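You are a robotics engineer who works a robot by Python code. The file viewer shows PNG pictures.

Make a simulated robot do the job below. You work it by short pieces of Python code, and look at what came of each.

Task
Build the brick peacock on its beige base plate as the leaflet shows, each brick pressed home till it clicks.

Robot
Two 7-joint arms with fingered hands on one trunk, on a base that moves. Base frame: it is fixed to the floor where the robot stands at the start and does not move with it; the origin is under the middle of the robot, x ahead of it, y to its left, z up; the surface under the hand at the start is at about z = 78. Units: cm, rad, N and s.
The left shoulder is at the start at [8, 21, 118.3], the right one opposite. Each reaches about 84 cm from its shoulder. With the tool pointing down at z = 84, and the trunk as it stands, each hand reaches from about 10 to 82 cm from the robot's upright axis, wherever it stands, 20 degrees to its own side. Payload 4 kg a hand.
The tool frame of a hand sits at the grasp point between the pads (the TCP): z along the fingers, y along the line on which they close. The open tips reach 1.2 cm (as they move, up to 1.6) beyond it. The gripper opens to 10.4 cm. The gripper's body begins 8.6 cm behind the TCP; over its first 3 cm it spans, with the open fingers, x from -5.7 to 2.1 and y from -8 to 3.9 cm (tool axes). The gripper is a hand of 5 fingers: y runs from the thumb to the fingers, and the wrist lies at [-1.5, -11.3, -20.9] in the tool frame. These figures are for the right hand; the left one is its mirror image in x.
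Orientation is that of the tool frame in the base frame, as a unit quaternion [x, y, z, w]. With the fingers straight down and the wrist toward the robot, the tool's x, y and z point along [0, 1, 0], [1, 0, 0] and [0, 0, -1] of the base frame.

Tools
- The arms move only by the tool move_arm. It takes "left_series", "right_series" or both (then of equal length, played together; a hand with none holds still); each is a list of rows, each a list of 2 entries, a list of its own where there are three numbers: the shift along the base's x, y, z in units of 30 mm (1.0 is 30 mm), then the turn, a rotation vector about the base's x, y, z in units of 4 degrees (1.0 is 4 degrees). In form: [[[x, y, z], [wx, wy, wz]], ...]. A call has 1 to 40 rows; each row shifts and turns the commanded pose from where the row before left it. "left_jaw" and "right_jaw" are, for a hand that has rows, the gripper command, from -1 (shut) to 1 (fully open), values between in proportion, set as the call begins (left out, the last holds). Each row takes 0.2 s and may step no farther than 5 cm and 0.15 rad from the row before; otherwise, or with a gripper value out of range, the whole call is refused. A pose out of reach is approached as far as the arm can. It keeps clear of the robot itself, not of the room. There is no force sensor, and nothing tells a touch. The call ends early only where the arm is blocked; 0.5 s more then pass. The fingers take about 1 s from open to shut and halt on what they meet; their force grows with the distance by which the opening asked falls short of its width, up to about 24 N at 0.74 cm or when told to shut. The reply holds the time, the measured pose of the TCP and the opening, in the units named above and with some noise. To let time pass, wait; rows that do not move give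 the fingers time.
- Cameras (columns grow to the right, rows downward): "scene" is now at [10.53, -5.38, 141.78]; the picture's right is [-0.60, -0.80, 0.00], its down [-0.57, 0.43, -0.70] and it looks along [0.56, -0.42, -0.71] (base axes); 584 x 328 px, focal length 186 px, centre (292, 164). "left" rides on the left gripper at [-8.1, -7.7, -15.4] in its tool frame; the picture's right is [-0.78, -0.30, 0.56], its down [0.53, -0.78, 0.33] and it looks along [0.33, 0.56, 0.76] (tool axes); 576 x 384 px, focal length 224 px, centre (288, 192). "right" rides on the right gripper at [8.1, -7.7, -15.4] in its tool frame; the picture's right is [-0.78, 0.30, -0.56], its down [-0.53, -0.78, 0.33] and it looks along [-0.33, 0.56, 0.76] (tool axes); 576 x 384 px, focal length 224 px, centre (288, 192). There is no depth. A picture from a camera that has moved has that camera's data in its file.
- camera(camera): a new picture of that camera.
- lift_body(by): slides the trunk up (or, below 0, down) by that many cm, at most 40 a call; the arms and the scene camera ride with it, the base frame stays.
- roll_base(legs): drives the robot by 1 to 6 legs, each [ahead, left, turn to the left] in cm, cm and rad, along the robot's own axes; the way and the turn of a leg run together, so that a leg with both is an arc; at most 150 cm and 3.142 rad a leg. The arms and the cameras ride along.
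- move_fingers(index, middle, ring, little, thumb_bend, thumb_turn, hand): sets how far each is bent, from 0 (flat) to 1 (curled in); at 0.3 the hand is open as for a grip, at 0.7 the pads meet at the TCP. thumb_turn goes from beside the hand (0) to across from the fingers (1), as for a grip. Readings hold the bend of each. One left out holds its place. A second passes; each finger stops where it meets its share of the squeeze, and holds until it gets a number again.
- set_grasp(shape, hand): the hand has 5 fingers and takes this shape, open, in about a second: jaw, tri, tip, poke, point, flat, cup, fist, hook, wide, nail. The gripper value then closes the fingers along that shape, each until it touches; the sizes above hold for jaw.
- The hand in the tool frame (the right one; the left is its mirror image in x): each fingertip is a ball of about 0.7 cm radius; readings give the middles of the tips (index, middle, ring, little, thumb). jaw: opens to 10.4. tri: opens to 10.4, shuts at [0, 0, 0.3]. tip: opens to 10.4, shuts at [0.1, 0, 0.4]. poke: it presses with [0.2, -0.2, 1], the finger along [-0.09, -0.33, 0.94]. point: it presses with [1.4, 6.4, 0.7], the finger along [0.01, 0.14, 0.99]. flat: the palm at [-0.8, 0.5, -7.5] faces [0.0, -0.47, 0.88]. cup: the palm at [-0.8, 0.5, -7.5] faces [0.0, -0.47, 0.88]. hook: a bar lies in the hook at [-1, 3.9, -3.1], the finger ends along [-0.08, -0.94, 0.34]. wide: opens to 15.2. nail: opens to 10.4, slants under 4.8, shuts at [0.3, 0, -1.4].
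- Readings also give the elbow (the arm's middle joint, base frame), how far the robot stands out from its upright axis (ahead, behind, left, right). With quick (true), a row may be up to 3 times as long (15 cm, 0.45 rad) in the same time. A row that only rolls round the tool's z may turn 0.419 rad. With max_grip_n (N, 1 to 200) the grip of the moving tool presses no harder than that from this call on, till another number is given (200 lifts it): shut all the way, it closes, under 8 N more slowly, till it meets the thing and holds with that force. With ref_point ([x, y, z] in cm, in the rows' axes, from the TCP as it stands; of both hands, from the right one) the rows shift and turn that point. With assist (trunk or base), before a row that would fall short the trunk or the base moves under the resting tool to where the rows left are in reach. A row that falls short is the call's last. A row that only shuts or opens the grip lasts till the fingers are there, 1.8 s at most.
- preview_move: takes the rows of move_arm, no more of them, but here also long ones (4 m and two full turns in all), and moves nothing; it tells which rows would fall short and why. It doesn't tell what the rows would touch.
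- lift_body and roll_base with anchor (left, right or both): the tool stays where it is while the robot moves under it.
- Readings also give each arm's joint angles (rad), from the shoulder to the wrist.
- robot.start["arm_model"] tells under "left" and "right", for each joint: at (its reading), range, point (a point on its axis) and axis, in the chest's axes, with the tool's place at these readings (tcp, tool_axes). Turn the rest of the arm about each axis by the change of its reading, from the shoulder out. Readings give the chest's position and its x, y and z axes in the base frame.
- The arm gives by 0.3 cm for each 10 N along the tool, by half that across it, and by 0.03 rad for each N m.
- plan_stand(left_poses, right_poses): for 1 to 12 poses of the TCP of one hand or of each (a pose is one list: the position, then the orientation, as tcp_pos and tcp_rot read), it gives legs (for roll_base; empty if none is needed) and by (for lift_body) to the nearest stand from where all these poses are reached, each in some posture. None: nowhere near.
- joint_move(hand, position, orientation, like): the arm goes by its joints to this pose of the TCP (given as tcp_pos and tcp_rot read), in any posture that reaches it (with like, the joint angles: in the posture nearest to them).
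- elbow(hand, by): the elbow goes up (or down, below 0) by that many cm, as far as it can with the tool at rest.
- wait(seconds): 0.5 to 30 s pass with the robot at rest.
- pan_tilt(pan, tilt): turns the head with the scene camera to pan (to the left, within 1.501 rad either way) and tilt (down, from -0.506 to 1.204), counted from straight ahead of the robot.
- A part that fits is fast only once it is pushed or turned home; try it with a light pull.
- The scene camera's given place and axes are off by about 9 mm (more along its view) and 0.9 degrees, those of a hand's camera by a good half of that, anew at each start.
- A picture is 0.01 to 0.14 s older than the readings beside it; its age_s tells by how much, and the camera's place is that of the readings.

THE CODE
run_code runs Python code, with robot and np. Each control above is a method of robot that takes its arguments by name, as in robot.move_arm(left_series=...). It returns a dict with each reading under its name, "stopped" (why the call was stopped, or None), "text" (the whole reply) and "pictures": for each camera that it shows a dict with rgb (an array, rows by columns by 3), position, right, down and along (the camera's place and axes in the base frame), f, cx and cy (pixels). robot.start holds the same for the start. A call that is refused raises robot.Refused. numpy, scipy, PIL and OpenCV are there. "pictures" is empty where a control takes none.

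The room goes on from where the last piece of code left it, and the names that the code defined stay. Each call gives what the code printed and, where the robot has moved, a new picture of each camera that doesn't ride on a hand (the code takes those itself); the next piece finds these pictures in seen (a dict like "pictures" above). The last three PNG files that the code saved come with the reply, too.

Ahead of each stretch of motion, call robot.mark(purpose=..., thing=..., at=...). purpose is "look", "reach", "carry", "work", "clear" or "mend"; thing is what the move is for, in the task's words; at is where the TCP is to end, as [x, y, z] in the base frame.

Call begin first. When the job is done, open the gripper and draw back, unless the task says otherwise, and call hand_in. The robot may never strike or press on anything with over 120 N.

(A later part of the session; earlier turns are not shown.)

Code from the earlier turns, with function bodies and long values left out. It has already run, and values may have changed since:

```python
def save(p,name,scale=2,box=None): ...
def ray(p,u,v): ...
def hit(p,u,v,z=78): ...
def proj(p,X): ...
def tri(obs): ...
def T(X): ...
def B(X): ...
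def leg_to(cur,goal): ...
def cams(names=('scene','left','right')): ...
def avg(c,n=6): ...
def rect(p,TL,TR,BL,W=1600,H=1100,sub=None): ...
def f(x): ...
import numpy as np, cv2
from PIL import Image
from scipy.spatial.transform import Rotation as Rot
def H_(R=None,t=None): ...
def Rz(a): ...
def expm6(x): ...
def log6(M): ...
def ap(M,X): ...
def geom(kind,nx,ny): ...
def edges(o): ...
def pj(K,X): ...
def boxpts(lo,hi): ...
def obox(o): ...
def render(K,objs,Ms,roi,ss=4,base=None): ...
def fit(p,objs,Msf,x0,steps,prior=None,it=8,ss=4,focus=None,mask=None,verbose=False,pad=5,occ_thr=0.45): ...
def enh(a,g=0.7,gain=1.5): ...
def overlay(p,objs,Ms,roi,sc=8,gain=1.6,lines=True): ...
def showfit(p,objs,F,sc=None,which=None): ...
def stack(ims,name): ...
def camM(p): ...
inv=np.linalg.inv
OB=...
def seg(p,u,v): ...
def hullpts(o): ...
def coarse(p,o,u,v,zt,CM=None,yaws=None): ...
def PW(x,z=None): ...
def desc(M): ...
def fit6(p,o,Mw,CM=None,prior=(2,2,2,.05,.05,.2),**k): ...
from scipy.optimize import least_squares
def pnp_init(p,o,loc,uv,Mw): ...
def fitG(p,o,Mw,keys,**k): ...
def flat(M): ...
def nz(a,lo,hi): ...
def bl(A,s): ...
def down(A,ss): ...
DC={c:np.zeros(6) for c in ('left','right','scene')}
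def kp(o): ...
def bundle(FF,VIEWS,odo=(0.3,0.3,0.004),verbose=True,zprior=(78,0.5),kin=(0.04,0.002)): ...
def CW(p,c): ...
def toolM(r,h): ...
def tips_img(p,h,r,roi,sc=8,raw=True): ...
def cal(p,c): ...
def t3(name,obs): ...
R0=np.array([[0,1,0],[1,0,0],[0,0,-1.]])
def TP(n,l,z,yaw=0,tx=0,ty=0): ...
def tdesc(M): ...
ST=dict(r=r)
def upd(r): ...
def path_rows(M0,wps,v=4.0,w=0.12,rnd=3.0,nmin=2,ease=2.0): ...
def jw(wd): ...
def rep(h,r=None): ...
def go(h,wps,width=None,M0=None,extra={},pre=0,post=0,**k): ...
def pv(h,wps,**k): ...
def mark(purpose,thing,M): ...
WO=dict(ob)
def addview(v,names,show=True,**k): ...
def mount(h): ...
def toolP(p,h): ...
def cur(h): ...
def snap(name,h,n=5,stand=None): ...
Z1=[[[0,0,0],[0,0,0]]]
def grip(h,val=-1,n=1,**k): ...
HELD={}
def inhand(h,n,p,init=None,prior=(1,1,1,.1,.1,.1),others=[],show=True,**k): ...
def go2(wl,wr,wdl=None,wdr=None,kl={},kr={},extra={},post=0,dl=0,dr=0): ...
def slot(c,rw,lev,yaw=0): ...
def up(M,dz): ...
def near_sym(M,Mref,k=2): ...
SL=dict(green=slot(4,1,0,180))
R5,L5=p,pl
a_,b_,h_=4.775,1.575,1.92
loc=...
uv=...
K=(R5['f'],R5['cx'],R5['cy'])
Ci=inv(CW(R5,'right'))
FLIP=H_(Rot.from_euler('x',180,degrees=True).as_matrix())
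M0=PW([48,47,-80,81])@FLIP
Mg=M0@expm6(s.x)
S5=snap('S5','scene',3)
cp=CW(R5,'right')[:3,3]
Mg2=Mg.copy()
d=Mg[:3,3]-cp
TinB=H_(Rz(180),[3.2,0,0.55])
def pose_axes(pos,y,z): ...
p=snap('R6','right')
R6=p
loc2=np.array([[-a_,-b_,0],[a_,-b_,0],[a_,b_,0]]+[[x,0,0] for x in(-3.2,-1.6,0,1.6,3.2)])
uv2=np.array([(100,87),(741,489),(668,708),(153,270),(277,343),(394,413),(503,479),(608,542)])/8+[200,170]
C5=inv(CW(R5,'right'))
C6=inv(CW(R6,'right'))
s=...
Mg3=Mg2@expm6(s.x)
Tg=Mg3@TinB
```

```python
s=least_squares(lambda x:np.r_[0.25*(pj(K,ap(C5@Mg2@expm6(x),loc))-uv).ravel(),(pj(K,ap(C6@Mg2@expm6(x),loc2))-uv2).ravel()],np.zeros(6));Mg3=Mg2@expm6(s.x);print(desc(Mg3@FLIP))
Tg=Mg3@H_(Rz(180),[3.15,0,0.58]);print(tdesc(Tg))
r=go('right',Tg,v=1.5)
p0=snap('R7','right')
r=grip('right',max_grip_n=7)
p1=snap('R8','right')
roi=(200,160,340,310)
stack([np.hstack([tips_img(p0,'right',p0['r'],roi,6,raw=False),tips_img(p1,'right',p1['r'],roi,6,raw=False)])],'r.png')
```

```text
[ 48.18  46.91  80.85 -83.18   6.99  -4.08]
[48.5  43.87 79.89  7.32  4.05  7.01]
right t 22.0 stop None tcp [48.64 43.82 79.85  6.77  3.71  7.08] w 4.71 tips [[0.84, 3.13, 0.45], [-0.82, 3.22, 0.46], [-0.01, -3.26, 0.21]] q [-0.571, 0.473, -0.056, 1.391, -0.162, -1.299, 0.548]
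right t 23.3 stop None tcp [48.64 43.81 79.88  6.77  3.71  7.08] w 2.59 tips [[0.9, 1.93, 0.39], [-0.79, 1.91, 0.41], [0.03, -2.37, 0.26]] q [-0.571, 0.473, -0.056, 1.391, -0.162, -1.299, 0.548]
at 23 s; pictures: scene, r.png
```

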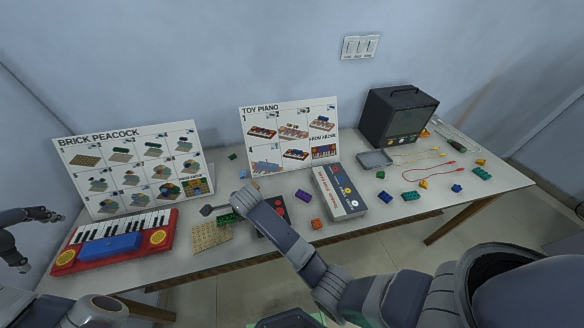

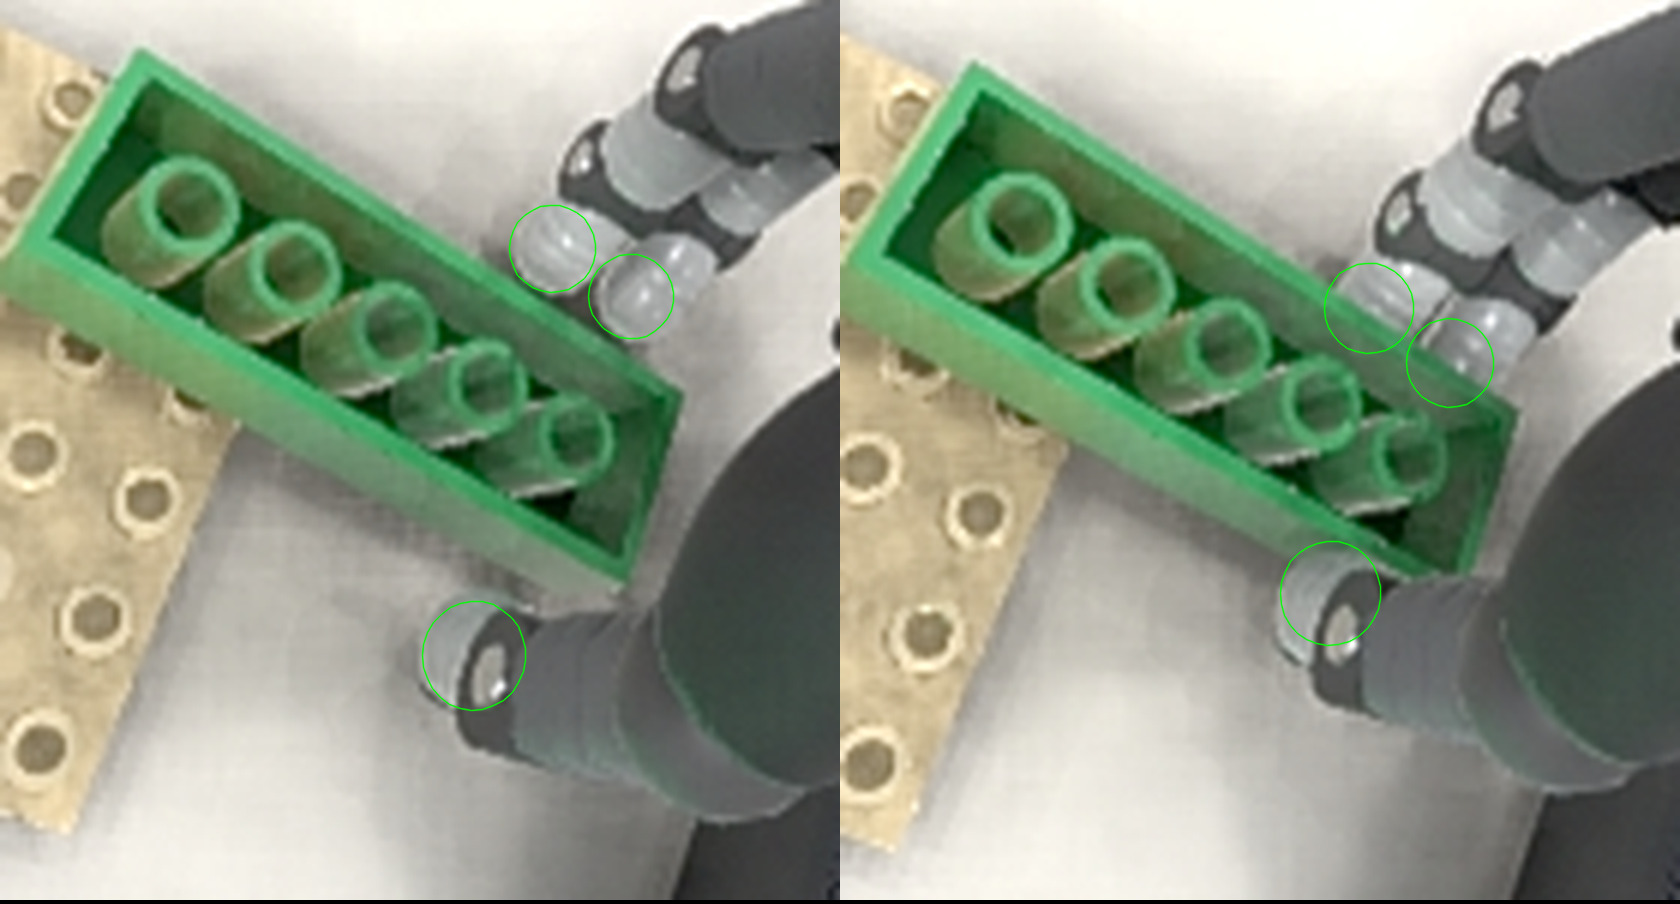

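```python
r=go('right',up(cur('right'),3),v=0.9)
p2=snap('R9','right')
r=upd(robot.wait(seconds=1.5));rep('right')
p3=snap('R10','right')
stack([np.hstack([overlay(q,[],[],roi,4) for q in (p1,p2,p3)]),np.hstack([np.array(Image.fromarray(np.clip(128+3*(b['rgb']-a['rgb']),0,255).astype(np.uint8)).crop(roi).resize((560,600))) for a,b in((p1,p2),(p2,p3))])],'r.png')
```

```text
right t 24.8 stop None tcp [48.58 43.78 82.94  6.77  3.71  7.08] w 2.55 tips [[0.89, 1.83, 0.38], [-0.87, 1.93, 0.39], [-0.09, -2.26, 0.23]] q [-0.571, 0.511, -0.056, 1.443, -0.155, -1.389, 0.532]
right t 26.3 stop None tcp [48.58 43.79 82.93  6.77  3.71  7.08] w 2.54 tips [[0.89, 1.83, 0.38], [-0.87, 1.93, 0.39], [0.03, -2.33, 0.35]] q [-0.571, 0.511, -0.056, 1.443, -0.157, -1.389, 0.532]
at 26 s; pictures: scene, r.png
```

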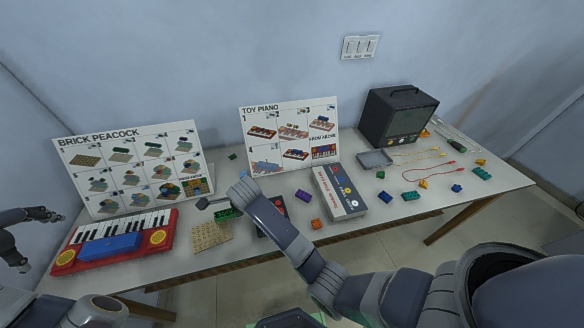

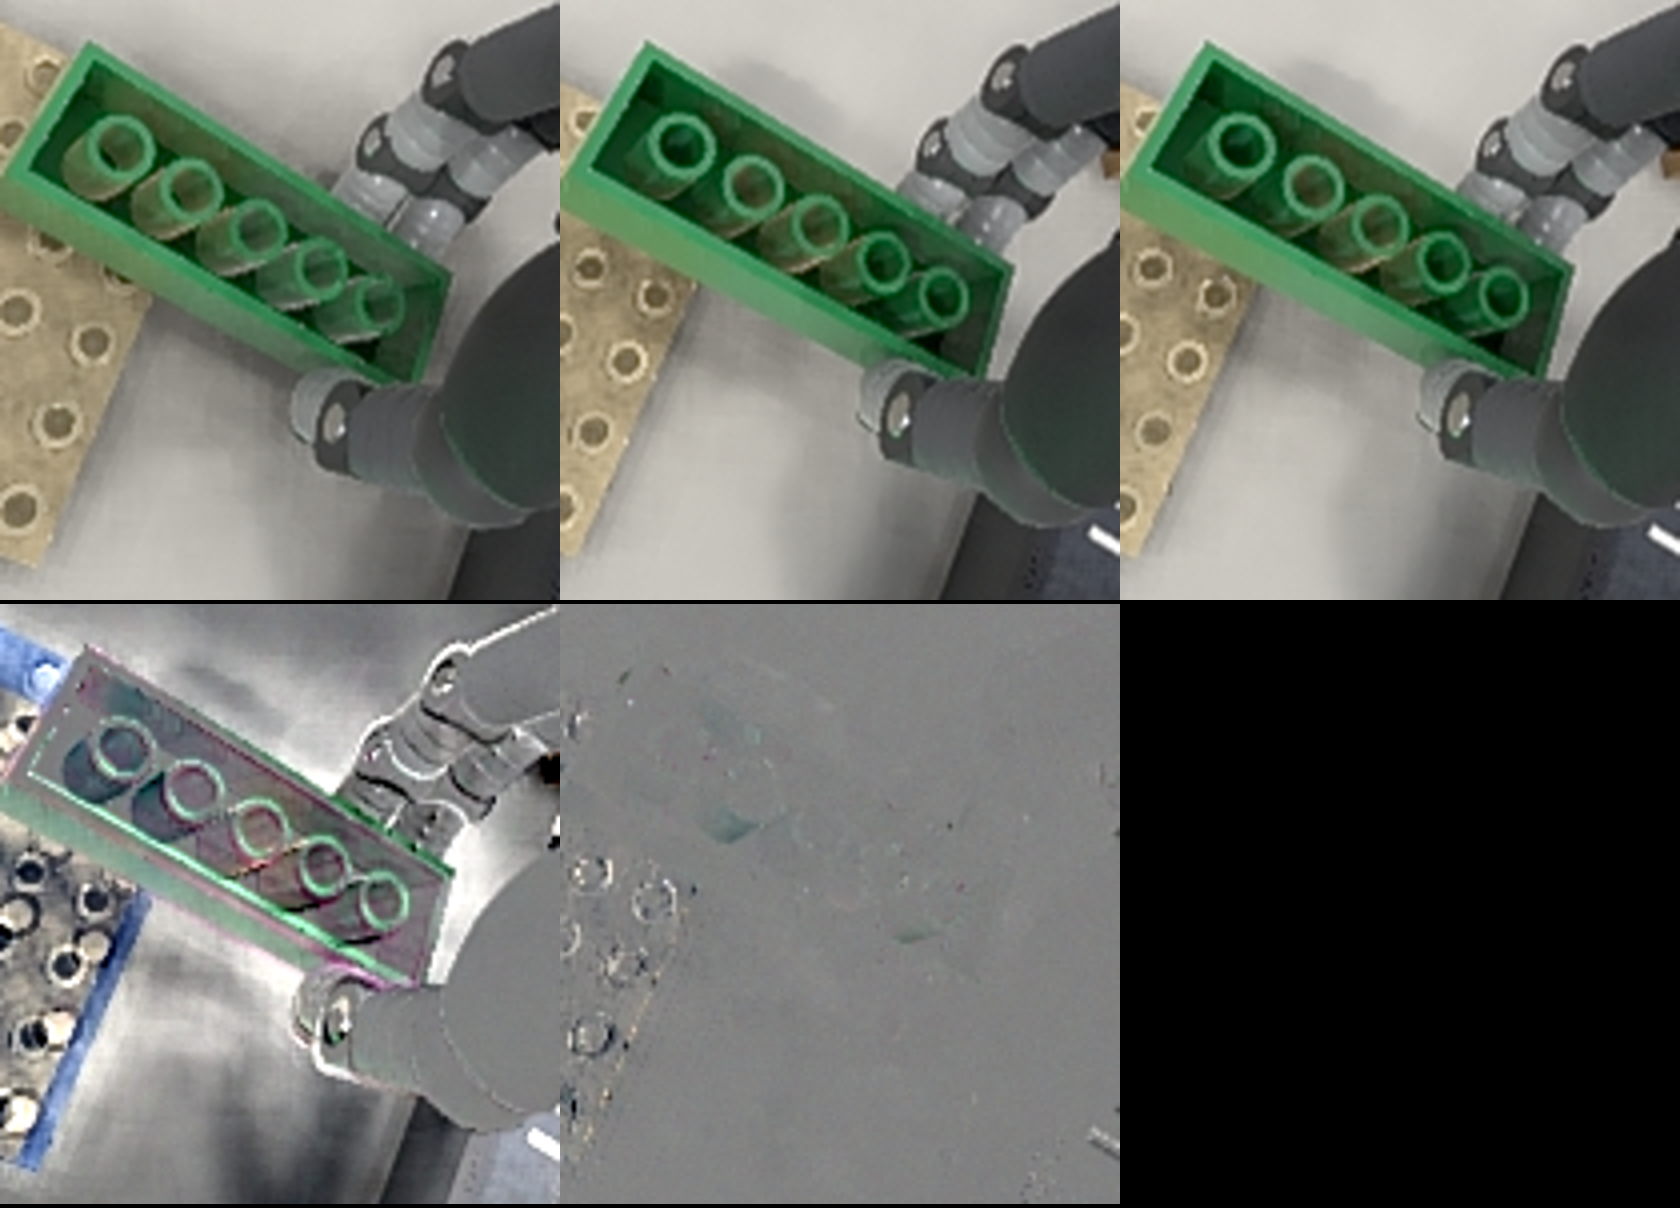

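```python
stack([overlay(p3,[],[],(190,160,330,280),10)],'r.png')
Hg=inv(toolP(p0,'right'))@Mg3;print(Hg)
Rh=pose_axes([46,45,98],[1,0,0],[0,1,0])
Bh=Rh@Hg
LinB=H_(np.diag([1,-1,-1.]),[-0.4,0,1.53])   # tool in an upright brick's frame
Lh=min([Bh@H_(None,[-0.4,0,1.53])@H_(Rz(a))@FLIP for a in(0,180)],key=lambda M:-T(M[:3,1])[0])
print(T(Lh[:3,3]),T(Lh[:3,:3].T))
c=cur('right');pv('right',[up(c,6),Rh]);pv('left',[Lh@H_(None,[0,0,-6]),Lh])
```

```text
[[-1.   -0.01 -0.    3.22]
 [ 0.01 -1.   -0.01 -0.11]
 [-0.   -0.01  1.   -0.53]
 [ 0.    0.    0.    1.  ]]
[ 45.88  46.01 101.62] [[ 0.01 -0.   -1.  ]
 [ 1.    0.01  0.01]
 [ 0.01 -1.    0.  ]]
every row is in reach
right fingertips at the last pose, as now bent (base frame): [[65.4, -7.9, 98.9], [65.5, -8.0, 97.1], [58.6, -10.7, 95.5], [58.2, -11.0, 94.3], [62.7, -4.8, 98.0]]
every row is in reach
left fingertips at the last pose, as now bent (base frame): [[68.1, -10.8, 102.2], [68.1, -10.9, 100.5], [68.5, -10.8, 98.8], [69.8, -9.3, 97.3], [60.7, -1.8, 101.5]]
at 26 s; pictures: scene, r.png
```

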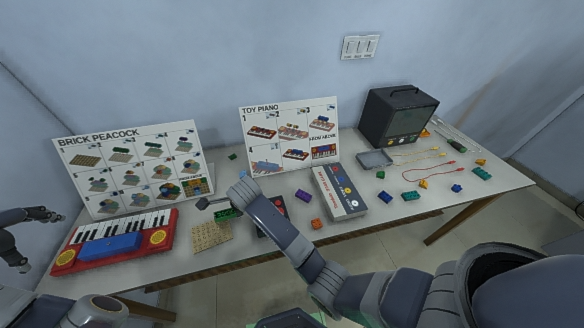

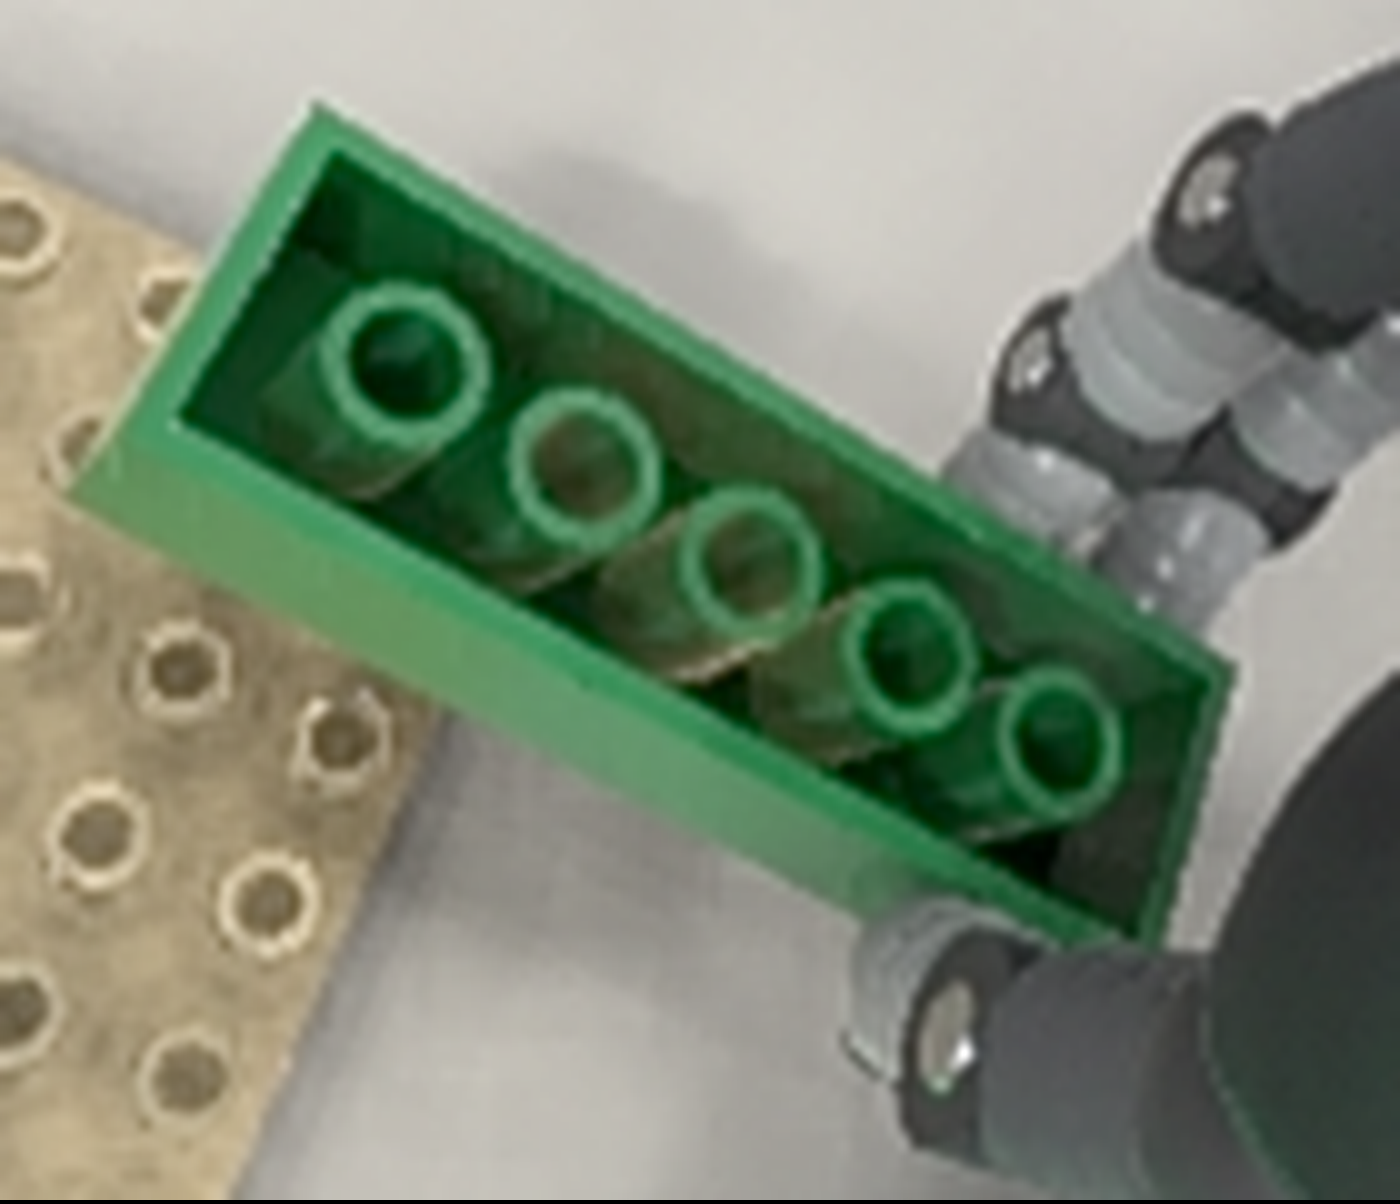

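```python
Rh=pose_axes([46,45,99],[1,0,0],[0,1,0]);Bh=Rh@Hg
Lh=min([Bh@H_(None,[-0.4,0,1.53])@H_(Rz(a))@FLIP for a in(0,180)],key=lambda M:-T(M[:3,1])[0])
mark('mend','green 2x6 brick',Lh)
r=upd(robot.set_grasp(shape='tri',hand='left'))
c=cur('right')
r=go2([Lh@H_(None,[0,0,-6])],[up(c,5),Rh],wdl=5.0,kr=dict(v=3,w=0.1),dl=4)
pr=snap('R11','right');pl=snap('L11','left')
save(dict(rgb=enh(pr['rgb'])),'r.png',2);save(dict(rgb=enh(pl['rgb'])),'l.png',2)
```

```text
left t 31.6 stop None tcp [ 45.77  51.81 102.45   0.27   0.08 -90.23] w 5.04 tips [[-0.83, 3.14, 0.42], [0.93, 3.26, 0.42], [-0.02, -3.27, 0.29]] q [0.583, 0.206, -0.098, 1.724, 1.534, -1.405, 0.363]
right t 31.6 stop None tcp [46.21 44.81 99.02 -0.35 -0.13 90.13] w 2.49 tips [[0.89, 1.83, 0.38], [-0.87, 1.93, 0.39], [-0.12, -2.37, 0.26]] q [-0.532, 0.101, 0.264, 1.714, 1.253, -0.695, 0.375]
at 32 s; pictures: scene, r.png, l.png
```

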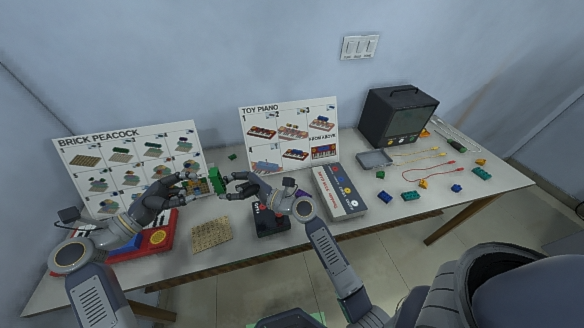

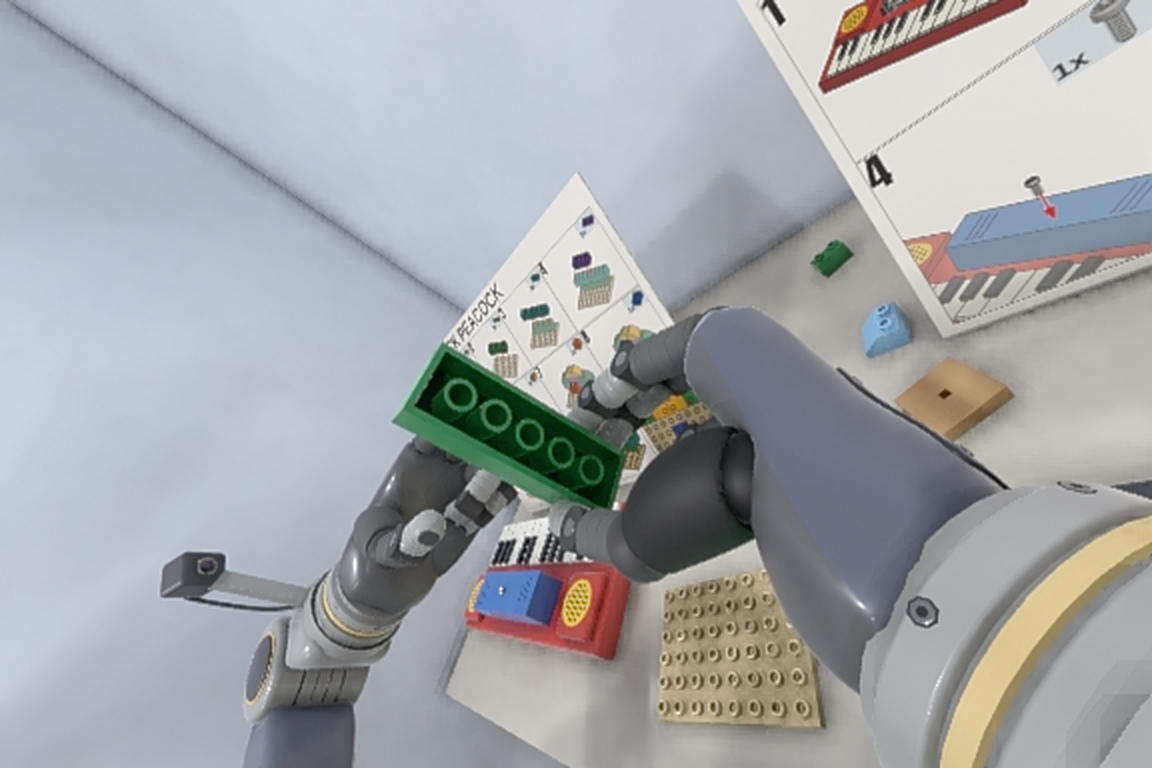

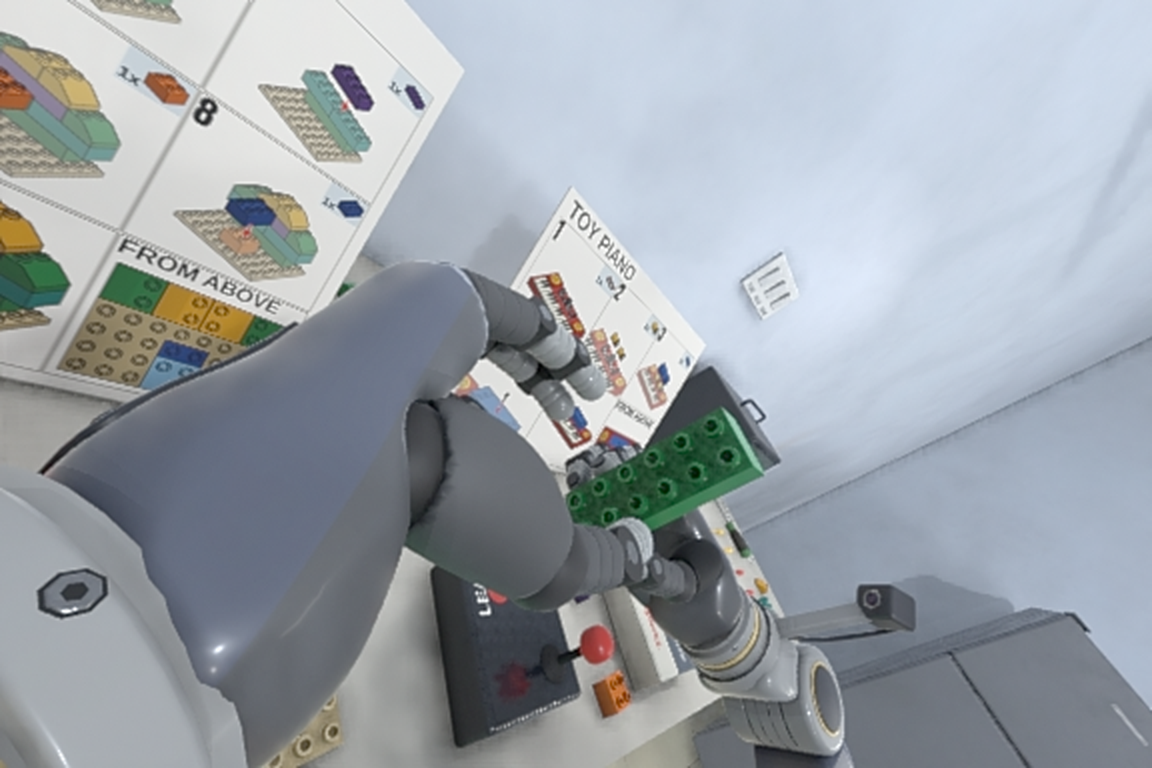

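```python
loc3=np.array([[-a_,-b_,0],[a_,-b_,0],[-a_,b_,h_]]+[[x,0,0] for x in(-3.2,-1.6,0,1.6,3.2)])
uv3=np.array([(318,100),(1238,665),(68,493),(405,362),(586,468),(752,565),(910,657),(1058,742)])/10+[190,160]
Er=mount('right')@expm6(DC['right'])
s=least_squares(lambda x:(pj(K,ap(inv(Er)@Hg@expm6(x),loc3))-uv3).ravel(),np.zeros(6));Hg2=Hg@expm6(s.x);print(s.x[:3],np.degrees(s.x[3:]),np.std(s.fun))
Bw=toolP(pr,'right')@Hg2
F=fit6(pl,OB['green'],Bw,CM=CW(pl,'left'),prior=(1,1,1,.1,.1,.1),it=12)
d=log6(inv(Bw)@F['W']);print('left cam vs right cam',d[:3],np.degrees(d[3:]),F['sd'])
stack([showfit(pl,[OB['green']],F),np.hstack([tips_img(pl,'left',pl['r'],(250,160,400,300),5,raw=False),overlay(pr,[OB['green']],[inv(Er)@Hg2],(185,160,335,300),5)])],'l.png')
WO['plate#2']=WO['plate']
addview('R10',['plate#2'],show=False);addview('R11',['plate#2'])
```

```text
[0.09 0.05 0.13] [ 3.23  1.39 -0.17] 0.21479461996156873
left cam vs right cam [-0.22  0.09 -0.12] [-1.73 -0.05 -1.12] [0.   0.01 0.01 0.   0.   0.  ]
R10 plate#2 [ 44.74  53.74  78.13 -80.23  -0.06  -0.89] [26.4   2.43  1.37]
R11 plate#2 [ 44.67  53.93  77.72 -79.76   0.21  -0.3 ] [19.34  1.05  0.65]
at 32 s; pictures: l.png, f.png
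```

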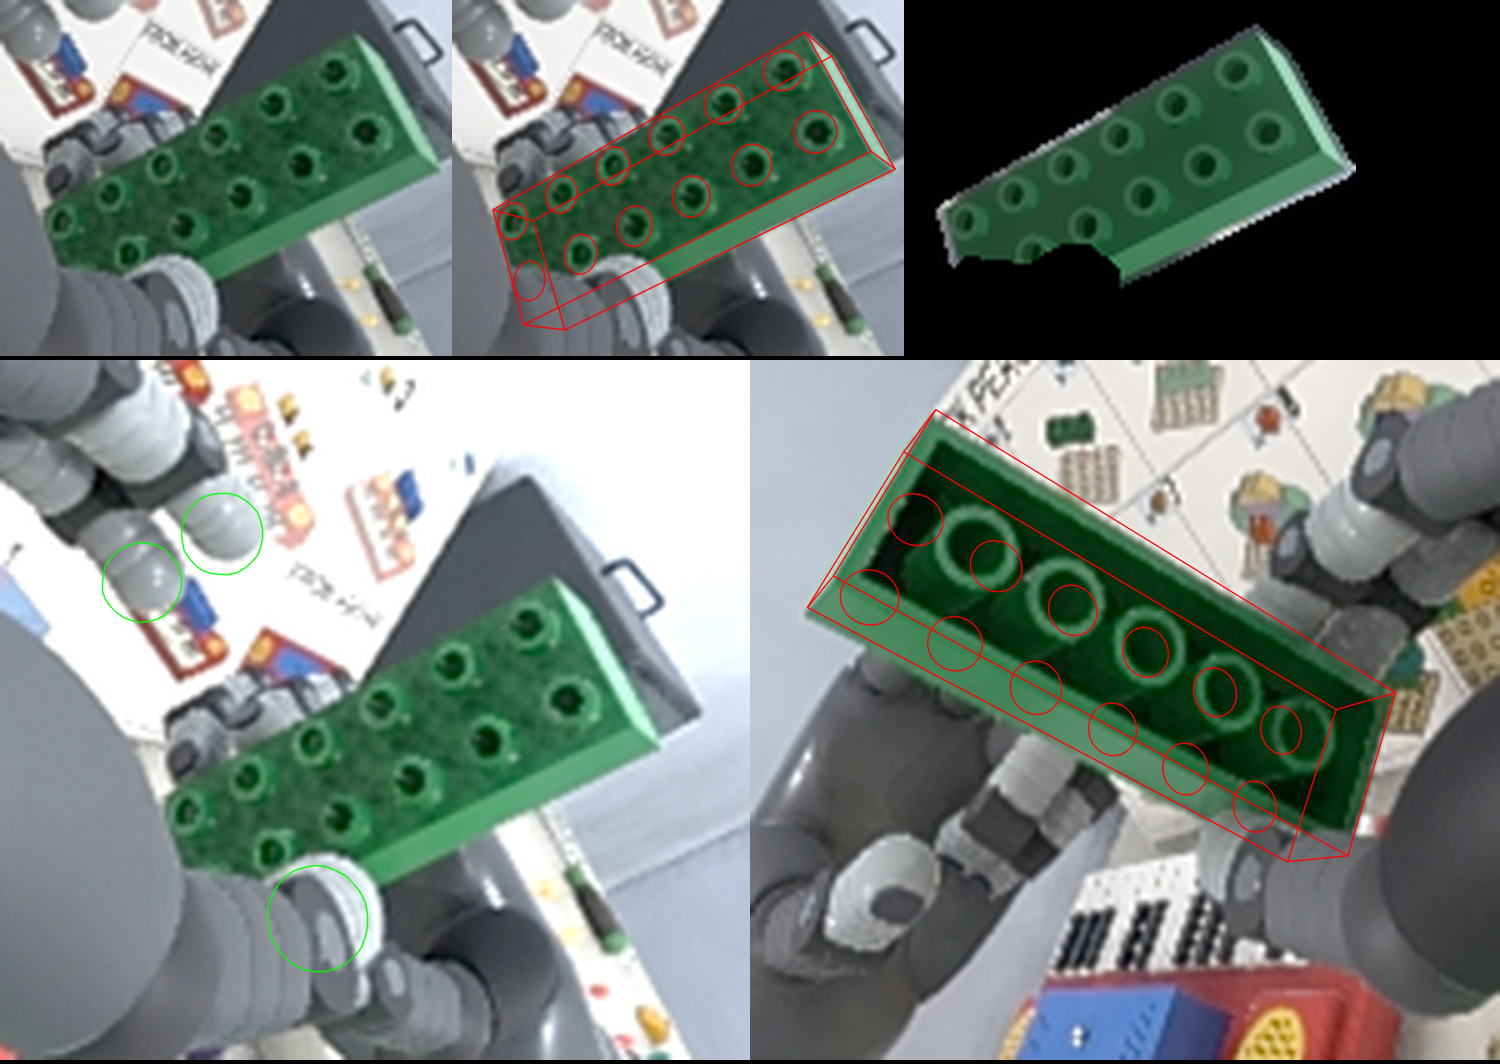

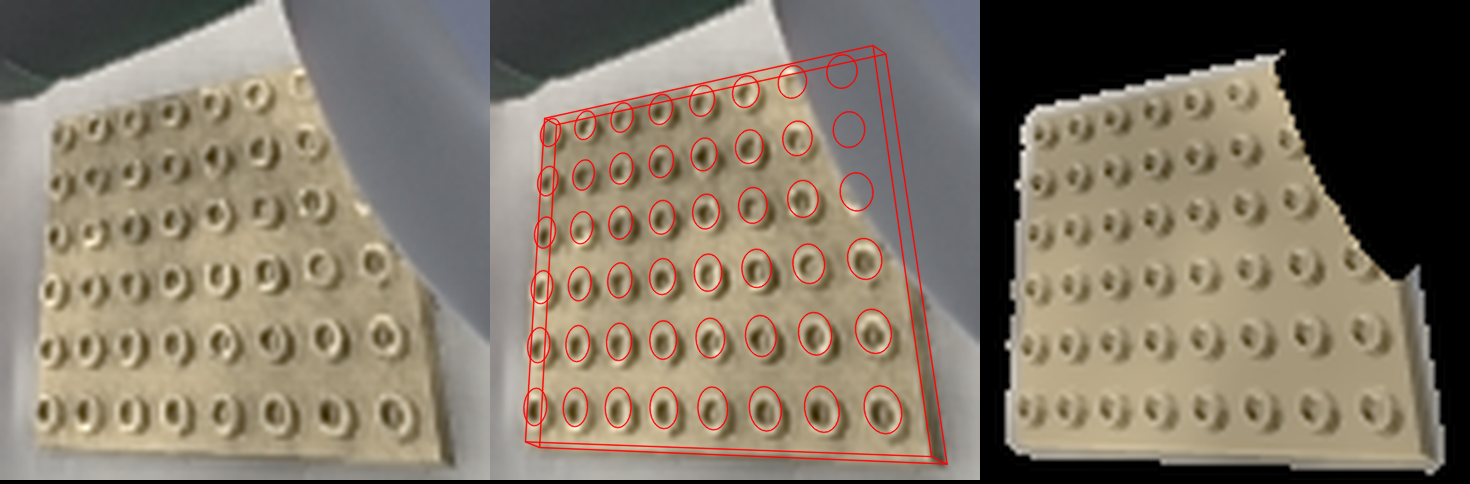

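```python
Bw=F['W']
Lh=min([Bw@H_(None,[-0.3,0,1.48])@H_(Rz(a))@FLIP for a in(0,180)],key=lambda M:-T(M[:3,1])[0])
r=go('left',[Lh@H_(None,[0,0,-3.5]),Lh],v=1.8,rnd=1)
pl=snap('L12','left');HELD['left']=inv(toolP(pl,'left'))@Bw;F=inhand('left','green',pl)
stack([tips_img(pl,'left',pl['r'],(250,150,410,300),6,raw=False)],'l.png')
```

```text
left t 33.8 stop None tcp [ 46.11  45.94 102.56  -1.25  -2.12 -90.82] w 5.04 tips [[-0.83, 3.14, 0.42], [0.93, 3.26, 0.42], [-0.02, -3.27, 0.29]] q [0.463, 0.162, -0.168, 1.756, 1.515, -1.241, 0.33]
in hand [ 0.27 -0.12  1.69] ypr [90.22 -0.07  0.9 ] world [  46.02   44.2   102.21  -22.78   87.99 -110.66] sd [0.   0.01 0.01 0.1  0.06 0.04] [9.59 0.75 2.06]
at 34 s; pictures: scene, h.png, l.png
```

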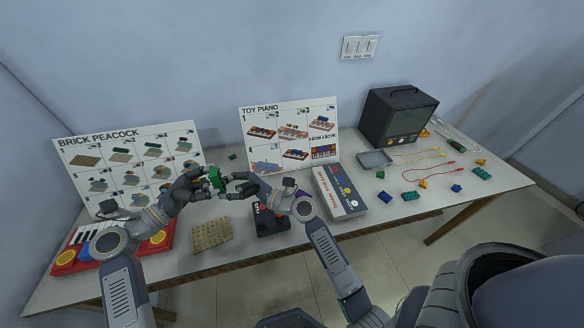

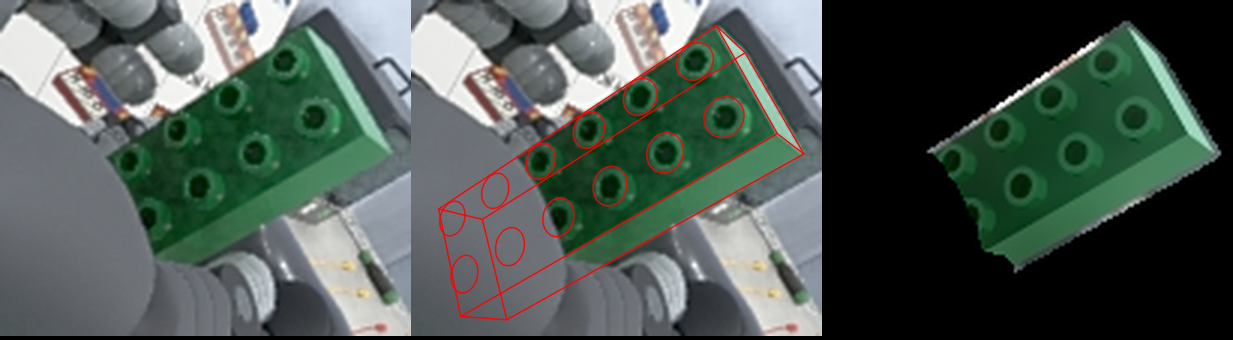

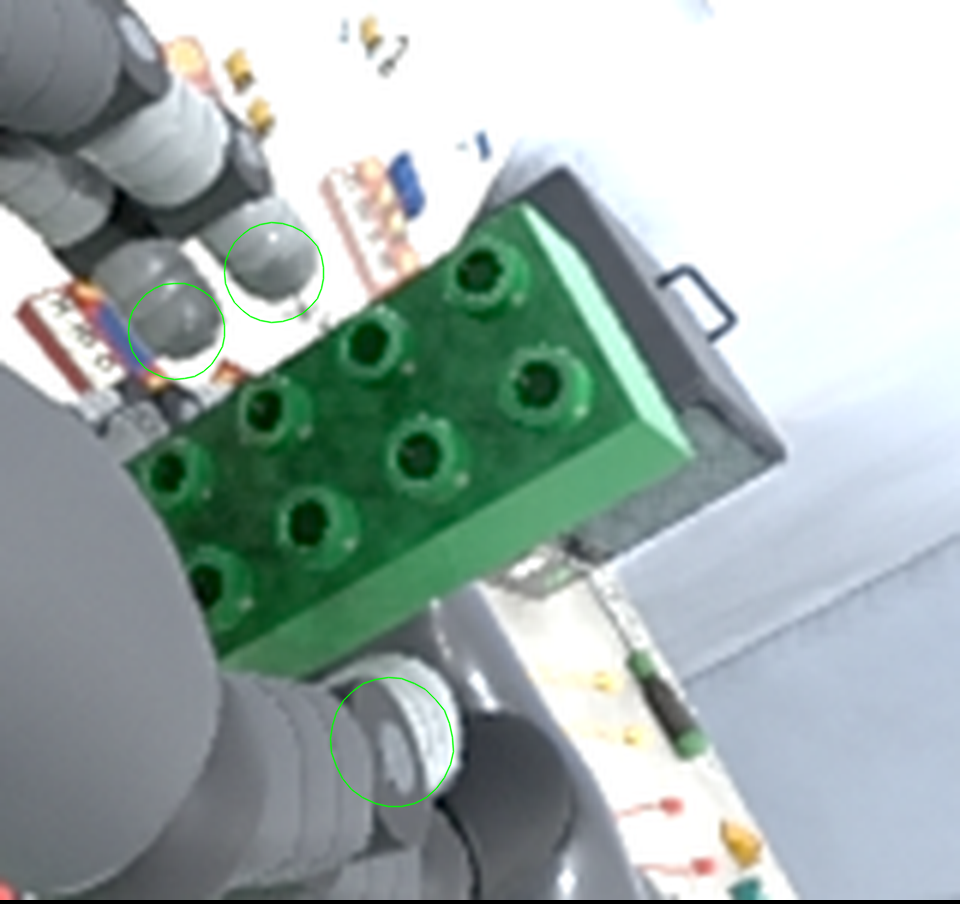

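```python
def rel(h,d,rv=(0,0,0),n=1,**k):
    row=[[float(a)/3/n for a in d],[float(a)/4/n for a in rv]]
    r=upd(robot.move_arm(**{h+'_series':[row]*n},**k));rep(h);return r
c=cur('left');d=c[:3,:3]@np.array([0,-0.15,0.25])
r=upd(robot.move_arm(left_series=[[[float(a)/3 for a in d],[0,0,0]]]+Z1*5,left_jaw=-1,max_grip_n=7));rep('left');rep('right')
pl=snap('L13','left');F=inhand('left','green',pl);pr=snap('R13','right')
stack([np.hstack([tips_img(pl,'left',pl['r'],(250,150,410,300),5,raw=False),overlay(pr,[],[],(175,160,335,310),5)])],'l.png')
```

```text
left t 35.5 stop None tcp [ 45.89  45.53 102.78  -1.36  -2.07 -90.72] w 2.63 tips [[-0.78, 1.96, 0.37], [0.96, 2.01, 0.43], [-0.13, -2.3, 0.32]] q [0.461, 0.155, -0.169, 1.765, 1.513, -1.237, 0.332]
right t 35.5 stop None tcp [46.22 44.79 99.   -0.35 -0.13 90.13] w 2.46 tips [[0.89, 1.83, 0.38], [-0.87, 1.83, 0.39], [-0.04, -2.4, 0.37]] q [-0.531, 0.101, 0.264, 1.714, 1.251, -0.695, 0.375]
in hand [0.41 0.22 1.81] ypr [90.9  -0.33 -2.69] world [  46.19   43.88  102.2   -24.48   88.76 -115.87] sd [0.   0.01 0.02 0.18 0.09 0.07] [15.12  1.34  3.08]
at 35 s; pictures: scene, h.png, l.png
```

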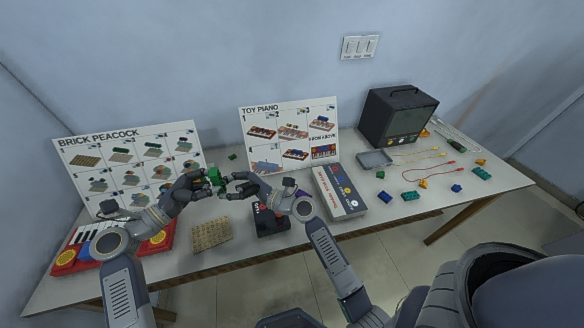

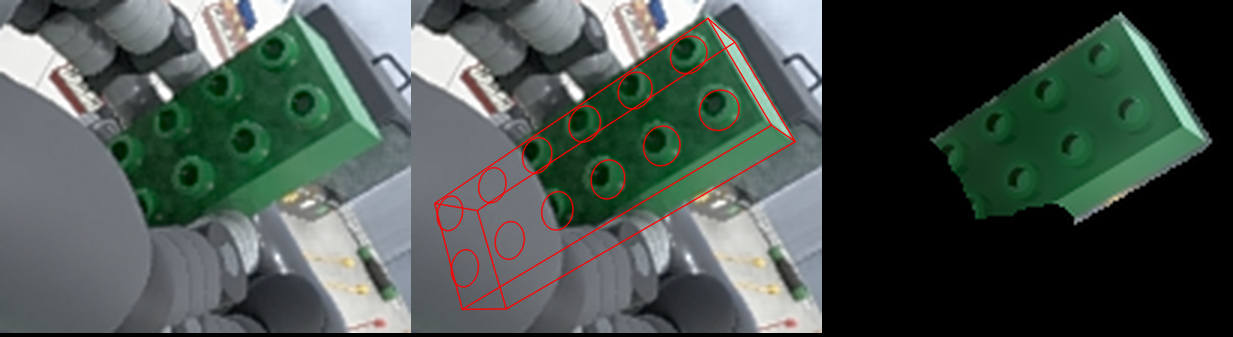

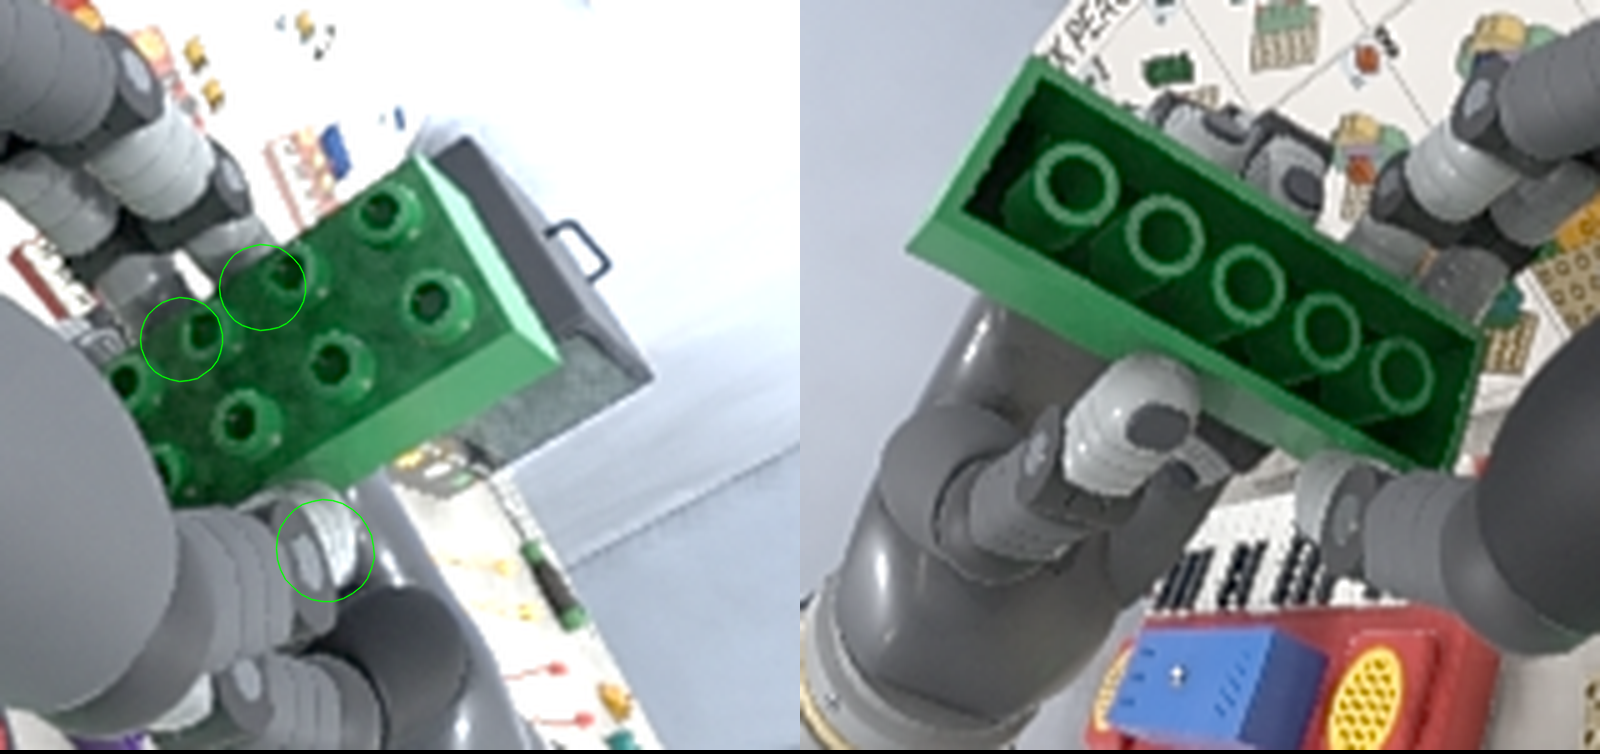

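```python
def rfit(p,objs,Msf,x0,steps,starts=None,**k):
    best=None
    for s0 in (starts if starts is not None else [np.zeros(len(x0))]):
        x=np.array(x0,float)+s0
        for rep_ in range(3):
            off=x-np.array(x0,float)
            F=fit(p,objs,Msf,x,steps,**k);dx=F['x']-x;x=F['x']
            if np.abs(dx/np.array(steps)).max()<1.0: break
        sc=F['rms'][0]+3*(F['rms'][1]+F['rms'][2])
        if best is None or sc<best[0]: best=(sc,F)
    return best[1]
def inhand(h,n,p,init=None,prior=(1,1,1,.1,.1,.1),others=[],show=True,wide=False,**k):
    E=mount(h)@expm6(DC[h]);H0=(HELD[h] if init is None else init)
    objs=[OB[n]]+[OB[q.split('#')[0]] for q in others];Mo=[inv(CW(p,h))@WO[q] for q in others]
    st=[np.zeros(6)]+([np.r_[a,b,0,0,0,0] for a,b in((.25,0),(-.25,0),(0,.25),(0,-.25))] if wide else [])
    F=rfit(p,objs,lambda x:[inv(E)@H0@expm6(x)]+Mo,np.zeros(6),[.03,.03,.04,.012,.012,.012],starts=st,prior=prior,focus=[0],**k)
    HELD[h]=E@F['Ms'][0];Rr=Rot.from_matrix(R0@HELD[h][:3,:3]).as_euler('ZYX',degrees=True)
    print('in hand',HELD[h][:3,3],'ypr',Rr,'world',desc(CW(p,h)@F['Ms'][0]),F['rms'])
    if show: stack([showfit(p,objs,F,which=[0])],'h.png')
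    return F
F=inhand('left','green',pl,wide=True)
mark('mend','green 2x6 brick',cur('right')@H_(None,[0,0,-6]))
r=go('right',cur('right')@H_(None,[0,0,-6]),width=5.2,pre=3,v=2.5)
rep('left')
pl=snap('L14','left');F=inhand('left','green',pl,wide=True)
```

```text
in hand [0.36 0.12 1.51] ypr [90.79  0.26  0.71] world [  46.1    44.19  102.24  -42.04   88.35 -130.02] [9.85 0.91 2.12]
right t 39.0 stop None tcp [46.13 38.96 98.93 -0.35 -0.13 90.13] w 5.17 tips [[0.94, 3.32, 0.48], [-0.97, 3.27, 0.41], [0.05, -3.36, 0.23]] q [-0.419, 0.063, 0.346, 1.752, 1.351, -0.876, 0.311]
left t 39.0 stop None tcp [ 45.91  45.51 102.76  -1.28  -2.14 -90.74] w 2.6 tips [[-0.78, 1.96, 0.37], [0.96, 2.01, 0.43], [0.0, -2.27, 0.29]] q [0.461, 0.155, -0.169, 1.763, 1.513, -1.237, 0.33]
in hand [0.38 0.11 1.52] ypr [90.3   0.44  1.15] world [  46.1    44.16  102.2   -36.32   87.86 -123.87] [9.71 0.71 2.06]
at 39 s; pictures: scene, h.png
```

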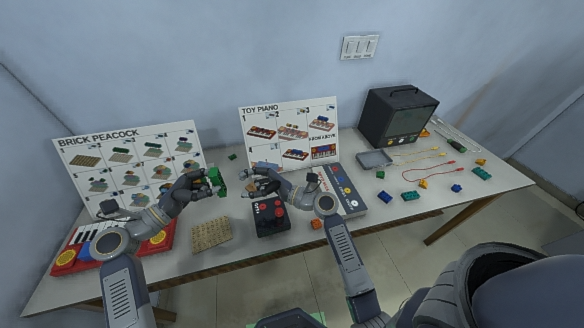

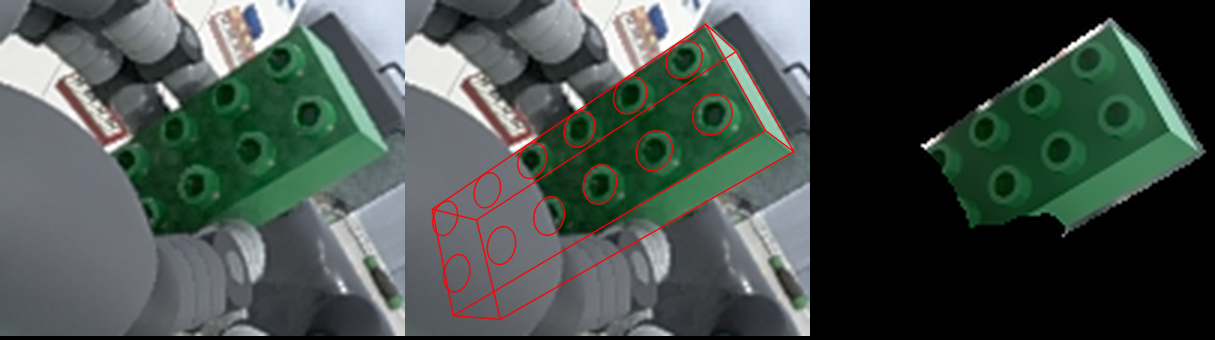

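```python
WO['plate']=PW([44.7,53.9,-79.5],77.95)
def goal_for(h,n,k=2):
    c=[WO['plate']@SL[n]@H_(Rz(360/k*i))@inv(HELD[h]) for i in range(k)]
    return min(c,key=lambda M:abs(tdesc(M)[3]-ST.get('yawpref',10)))
goal=goal_for('left','green');print(tdesc(goal))
mark('carry','green 2x6 brick',goal)
r=go2([up(goal,9),up(goal,2.2)],[TP(42,18,97,0)],kl=dict(v=3.2,w=0.11),kr=dict(w=0.13),dl=2)
pl=snap('L15','left');pr=snap('R15','right')
save(dict(rgb=enh(pl['rgb'])),'l.png',2.5)
F=inhand('left','green',pl,others=['plate'])
```

```text
[47.78 54.07 80.06 10.2  -1.15  0.44]
left t 43.6 stop None tcp [47.66 53.95 82.14 10.3  -1.07  0.39] w 2.59 tips [[-0.78, 1.96, 0.37], [0.77, 1.93, 0.39], [0.0, -2.27, 0.29]] q [0.403, 0.213, -0.625, 1.829, -0.148, -1.391, 0.412]
right t 43.6 stop None tcp [41.96 17.82 97.    0.02  0.25 -0.03] w 5.17 tips [[0.94, 3.32, 0.48], [-0.97, 3.27, 0.41], [0.05, -3.36, 0.23]] q [-0.106, 0.469, 0.087, 2.173, -0.051, -1.997, -0.026]
in hand [0.42 0.05 1.43] ypr [91.01 -1.56  0.97] world [ 47.67  54.51  80.63 101.39  -1.92  -0.24] [7.67 0.8  1.91]
at 44 s; pictures: scene, l.png, h.png
```

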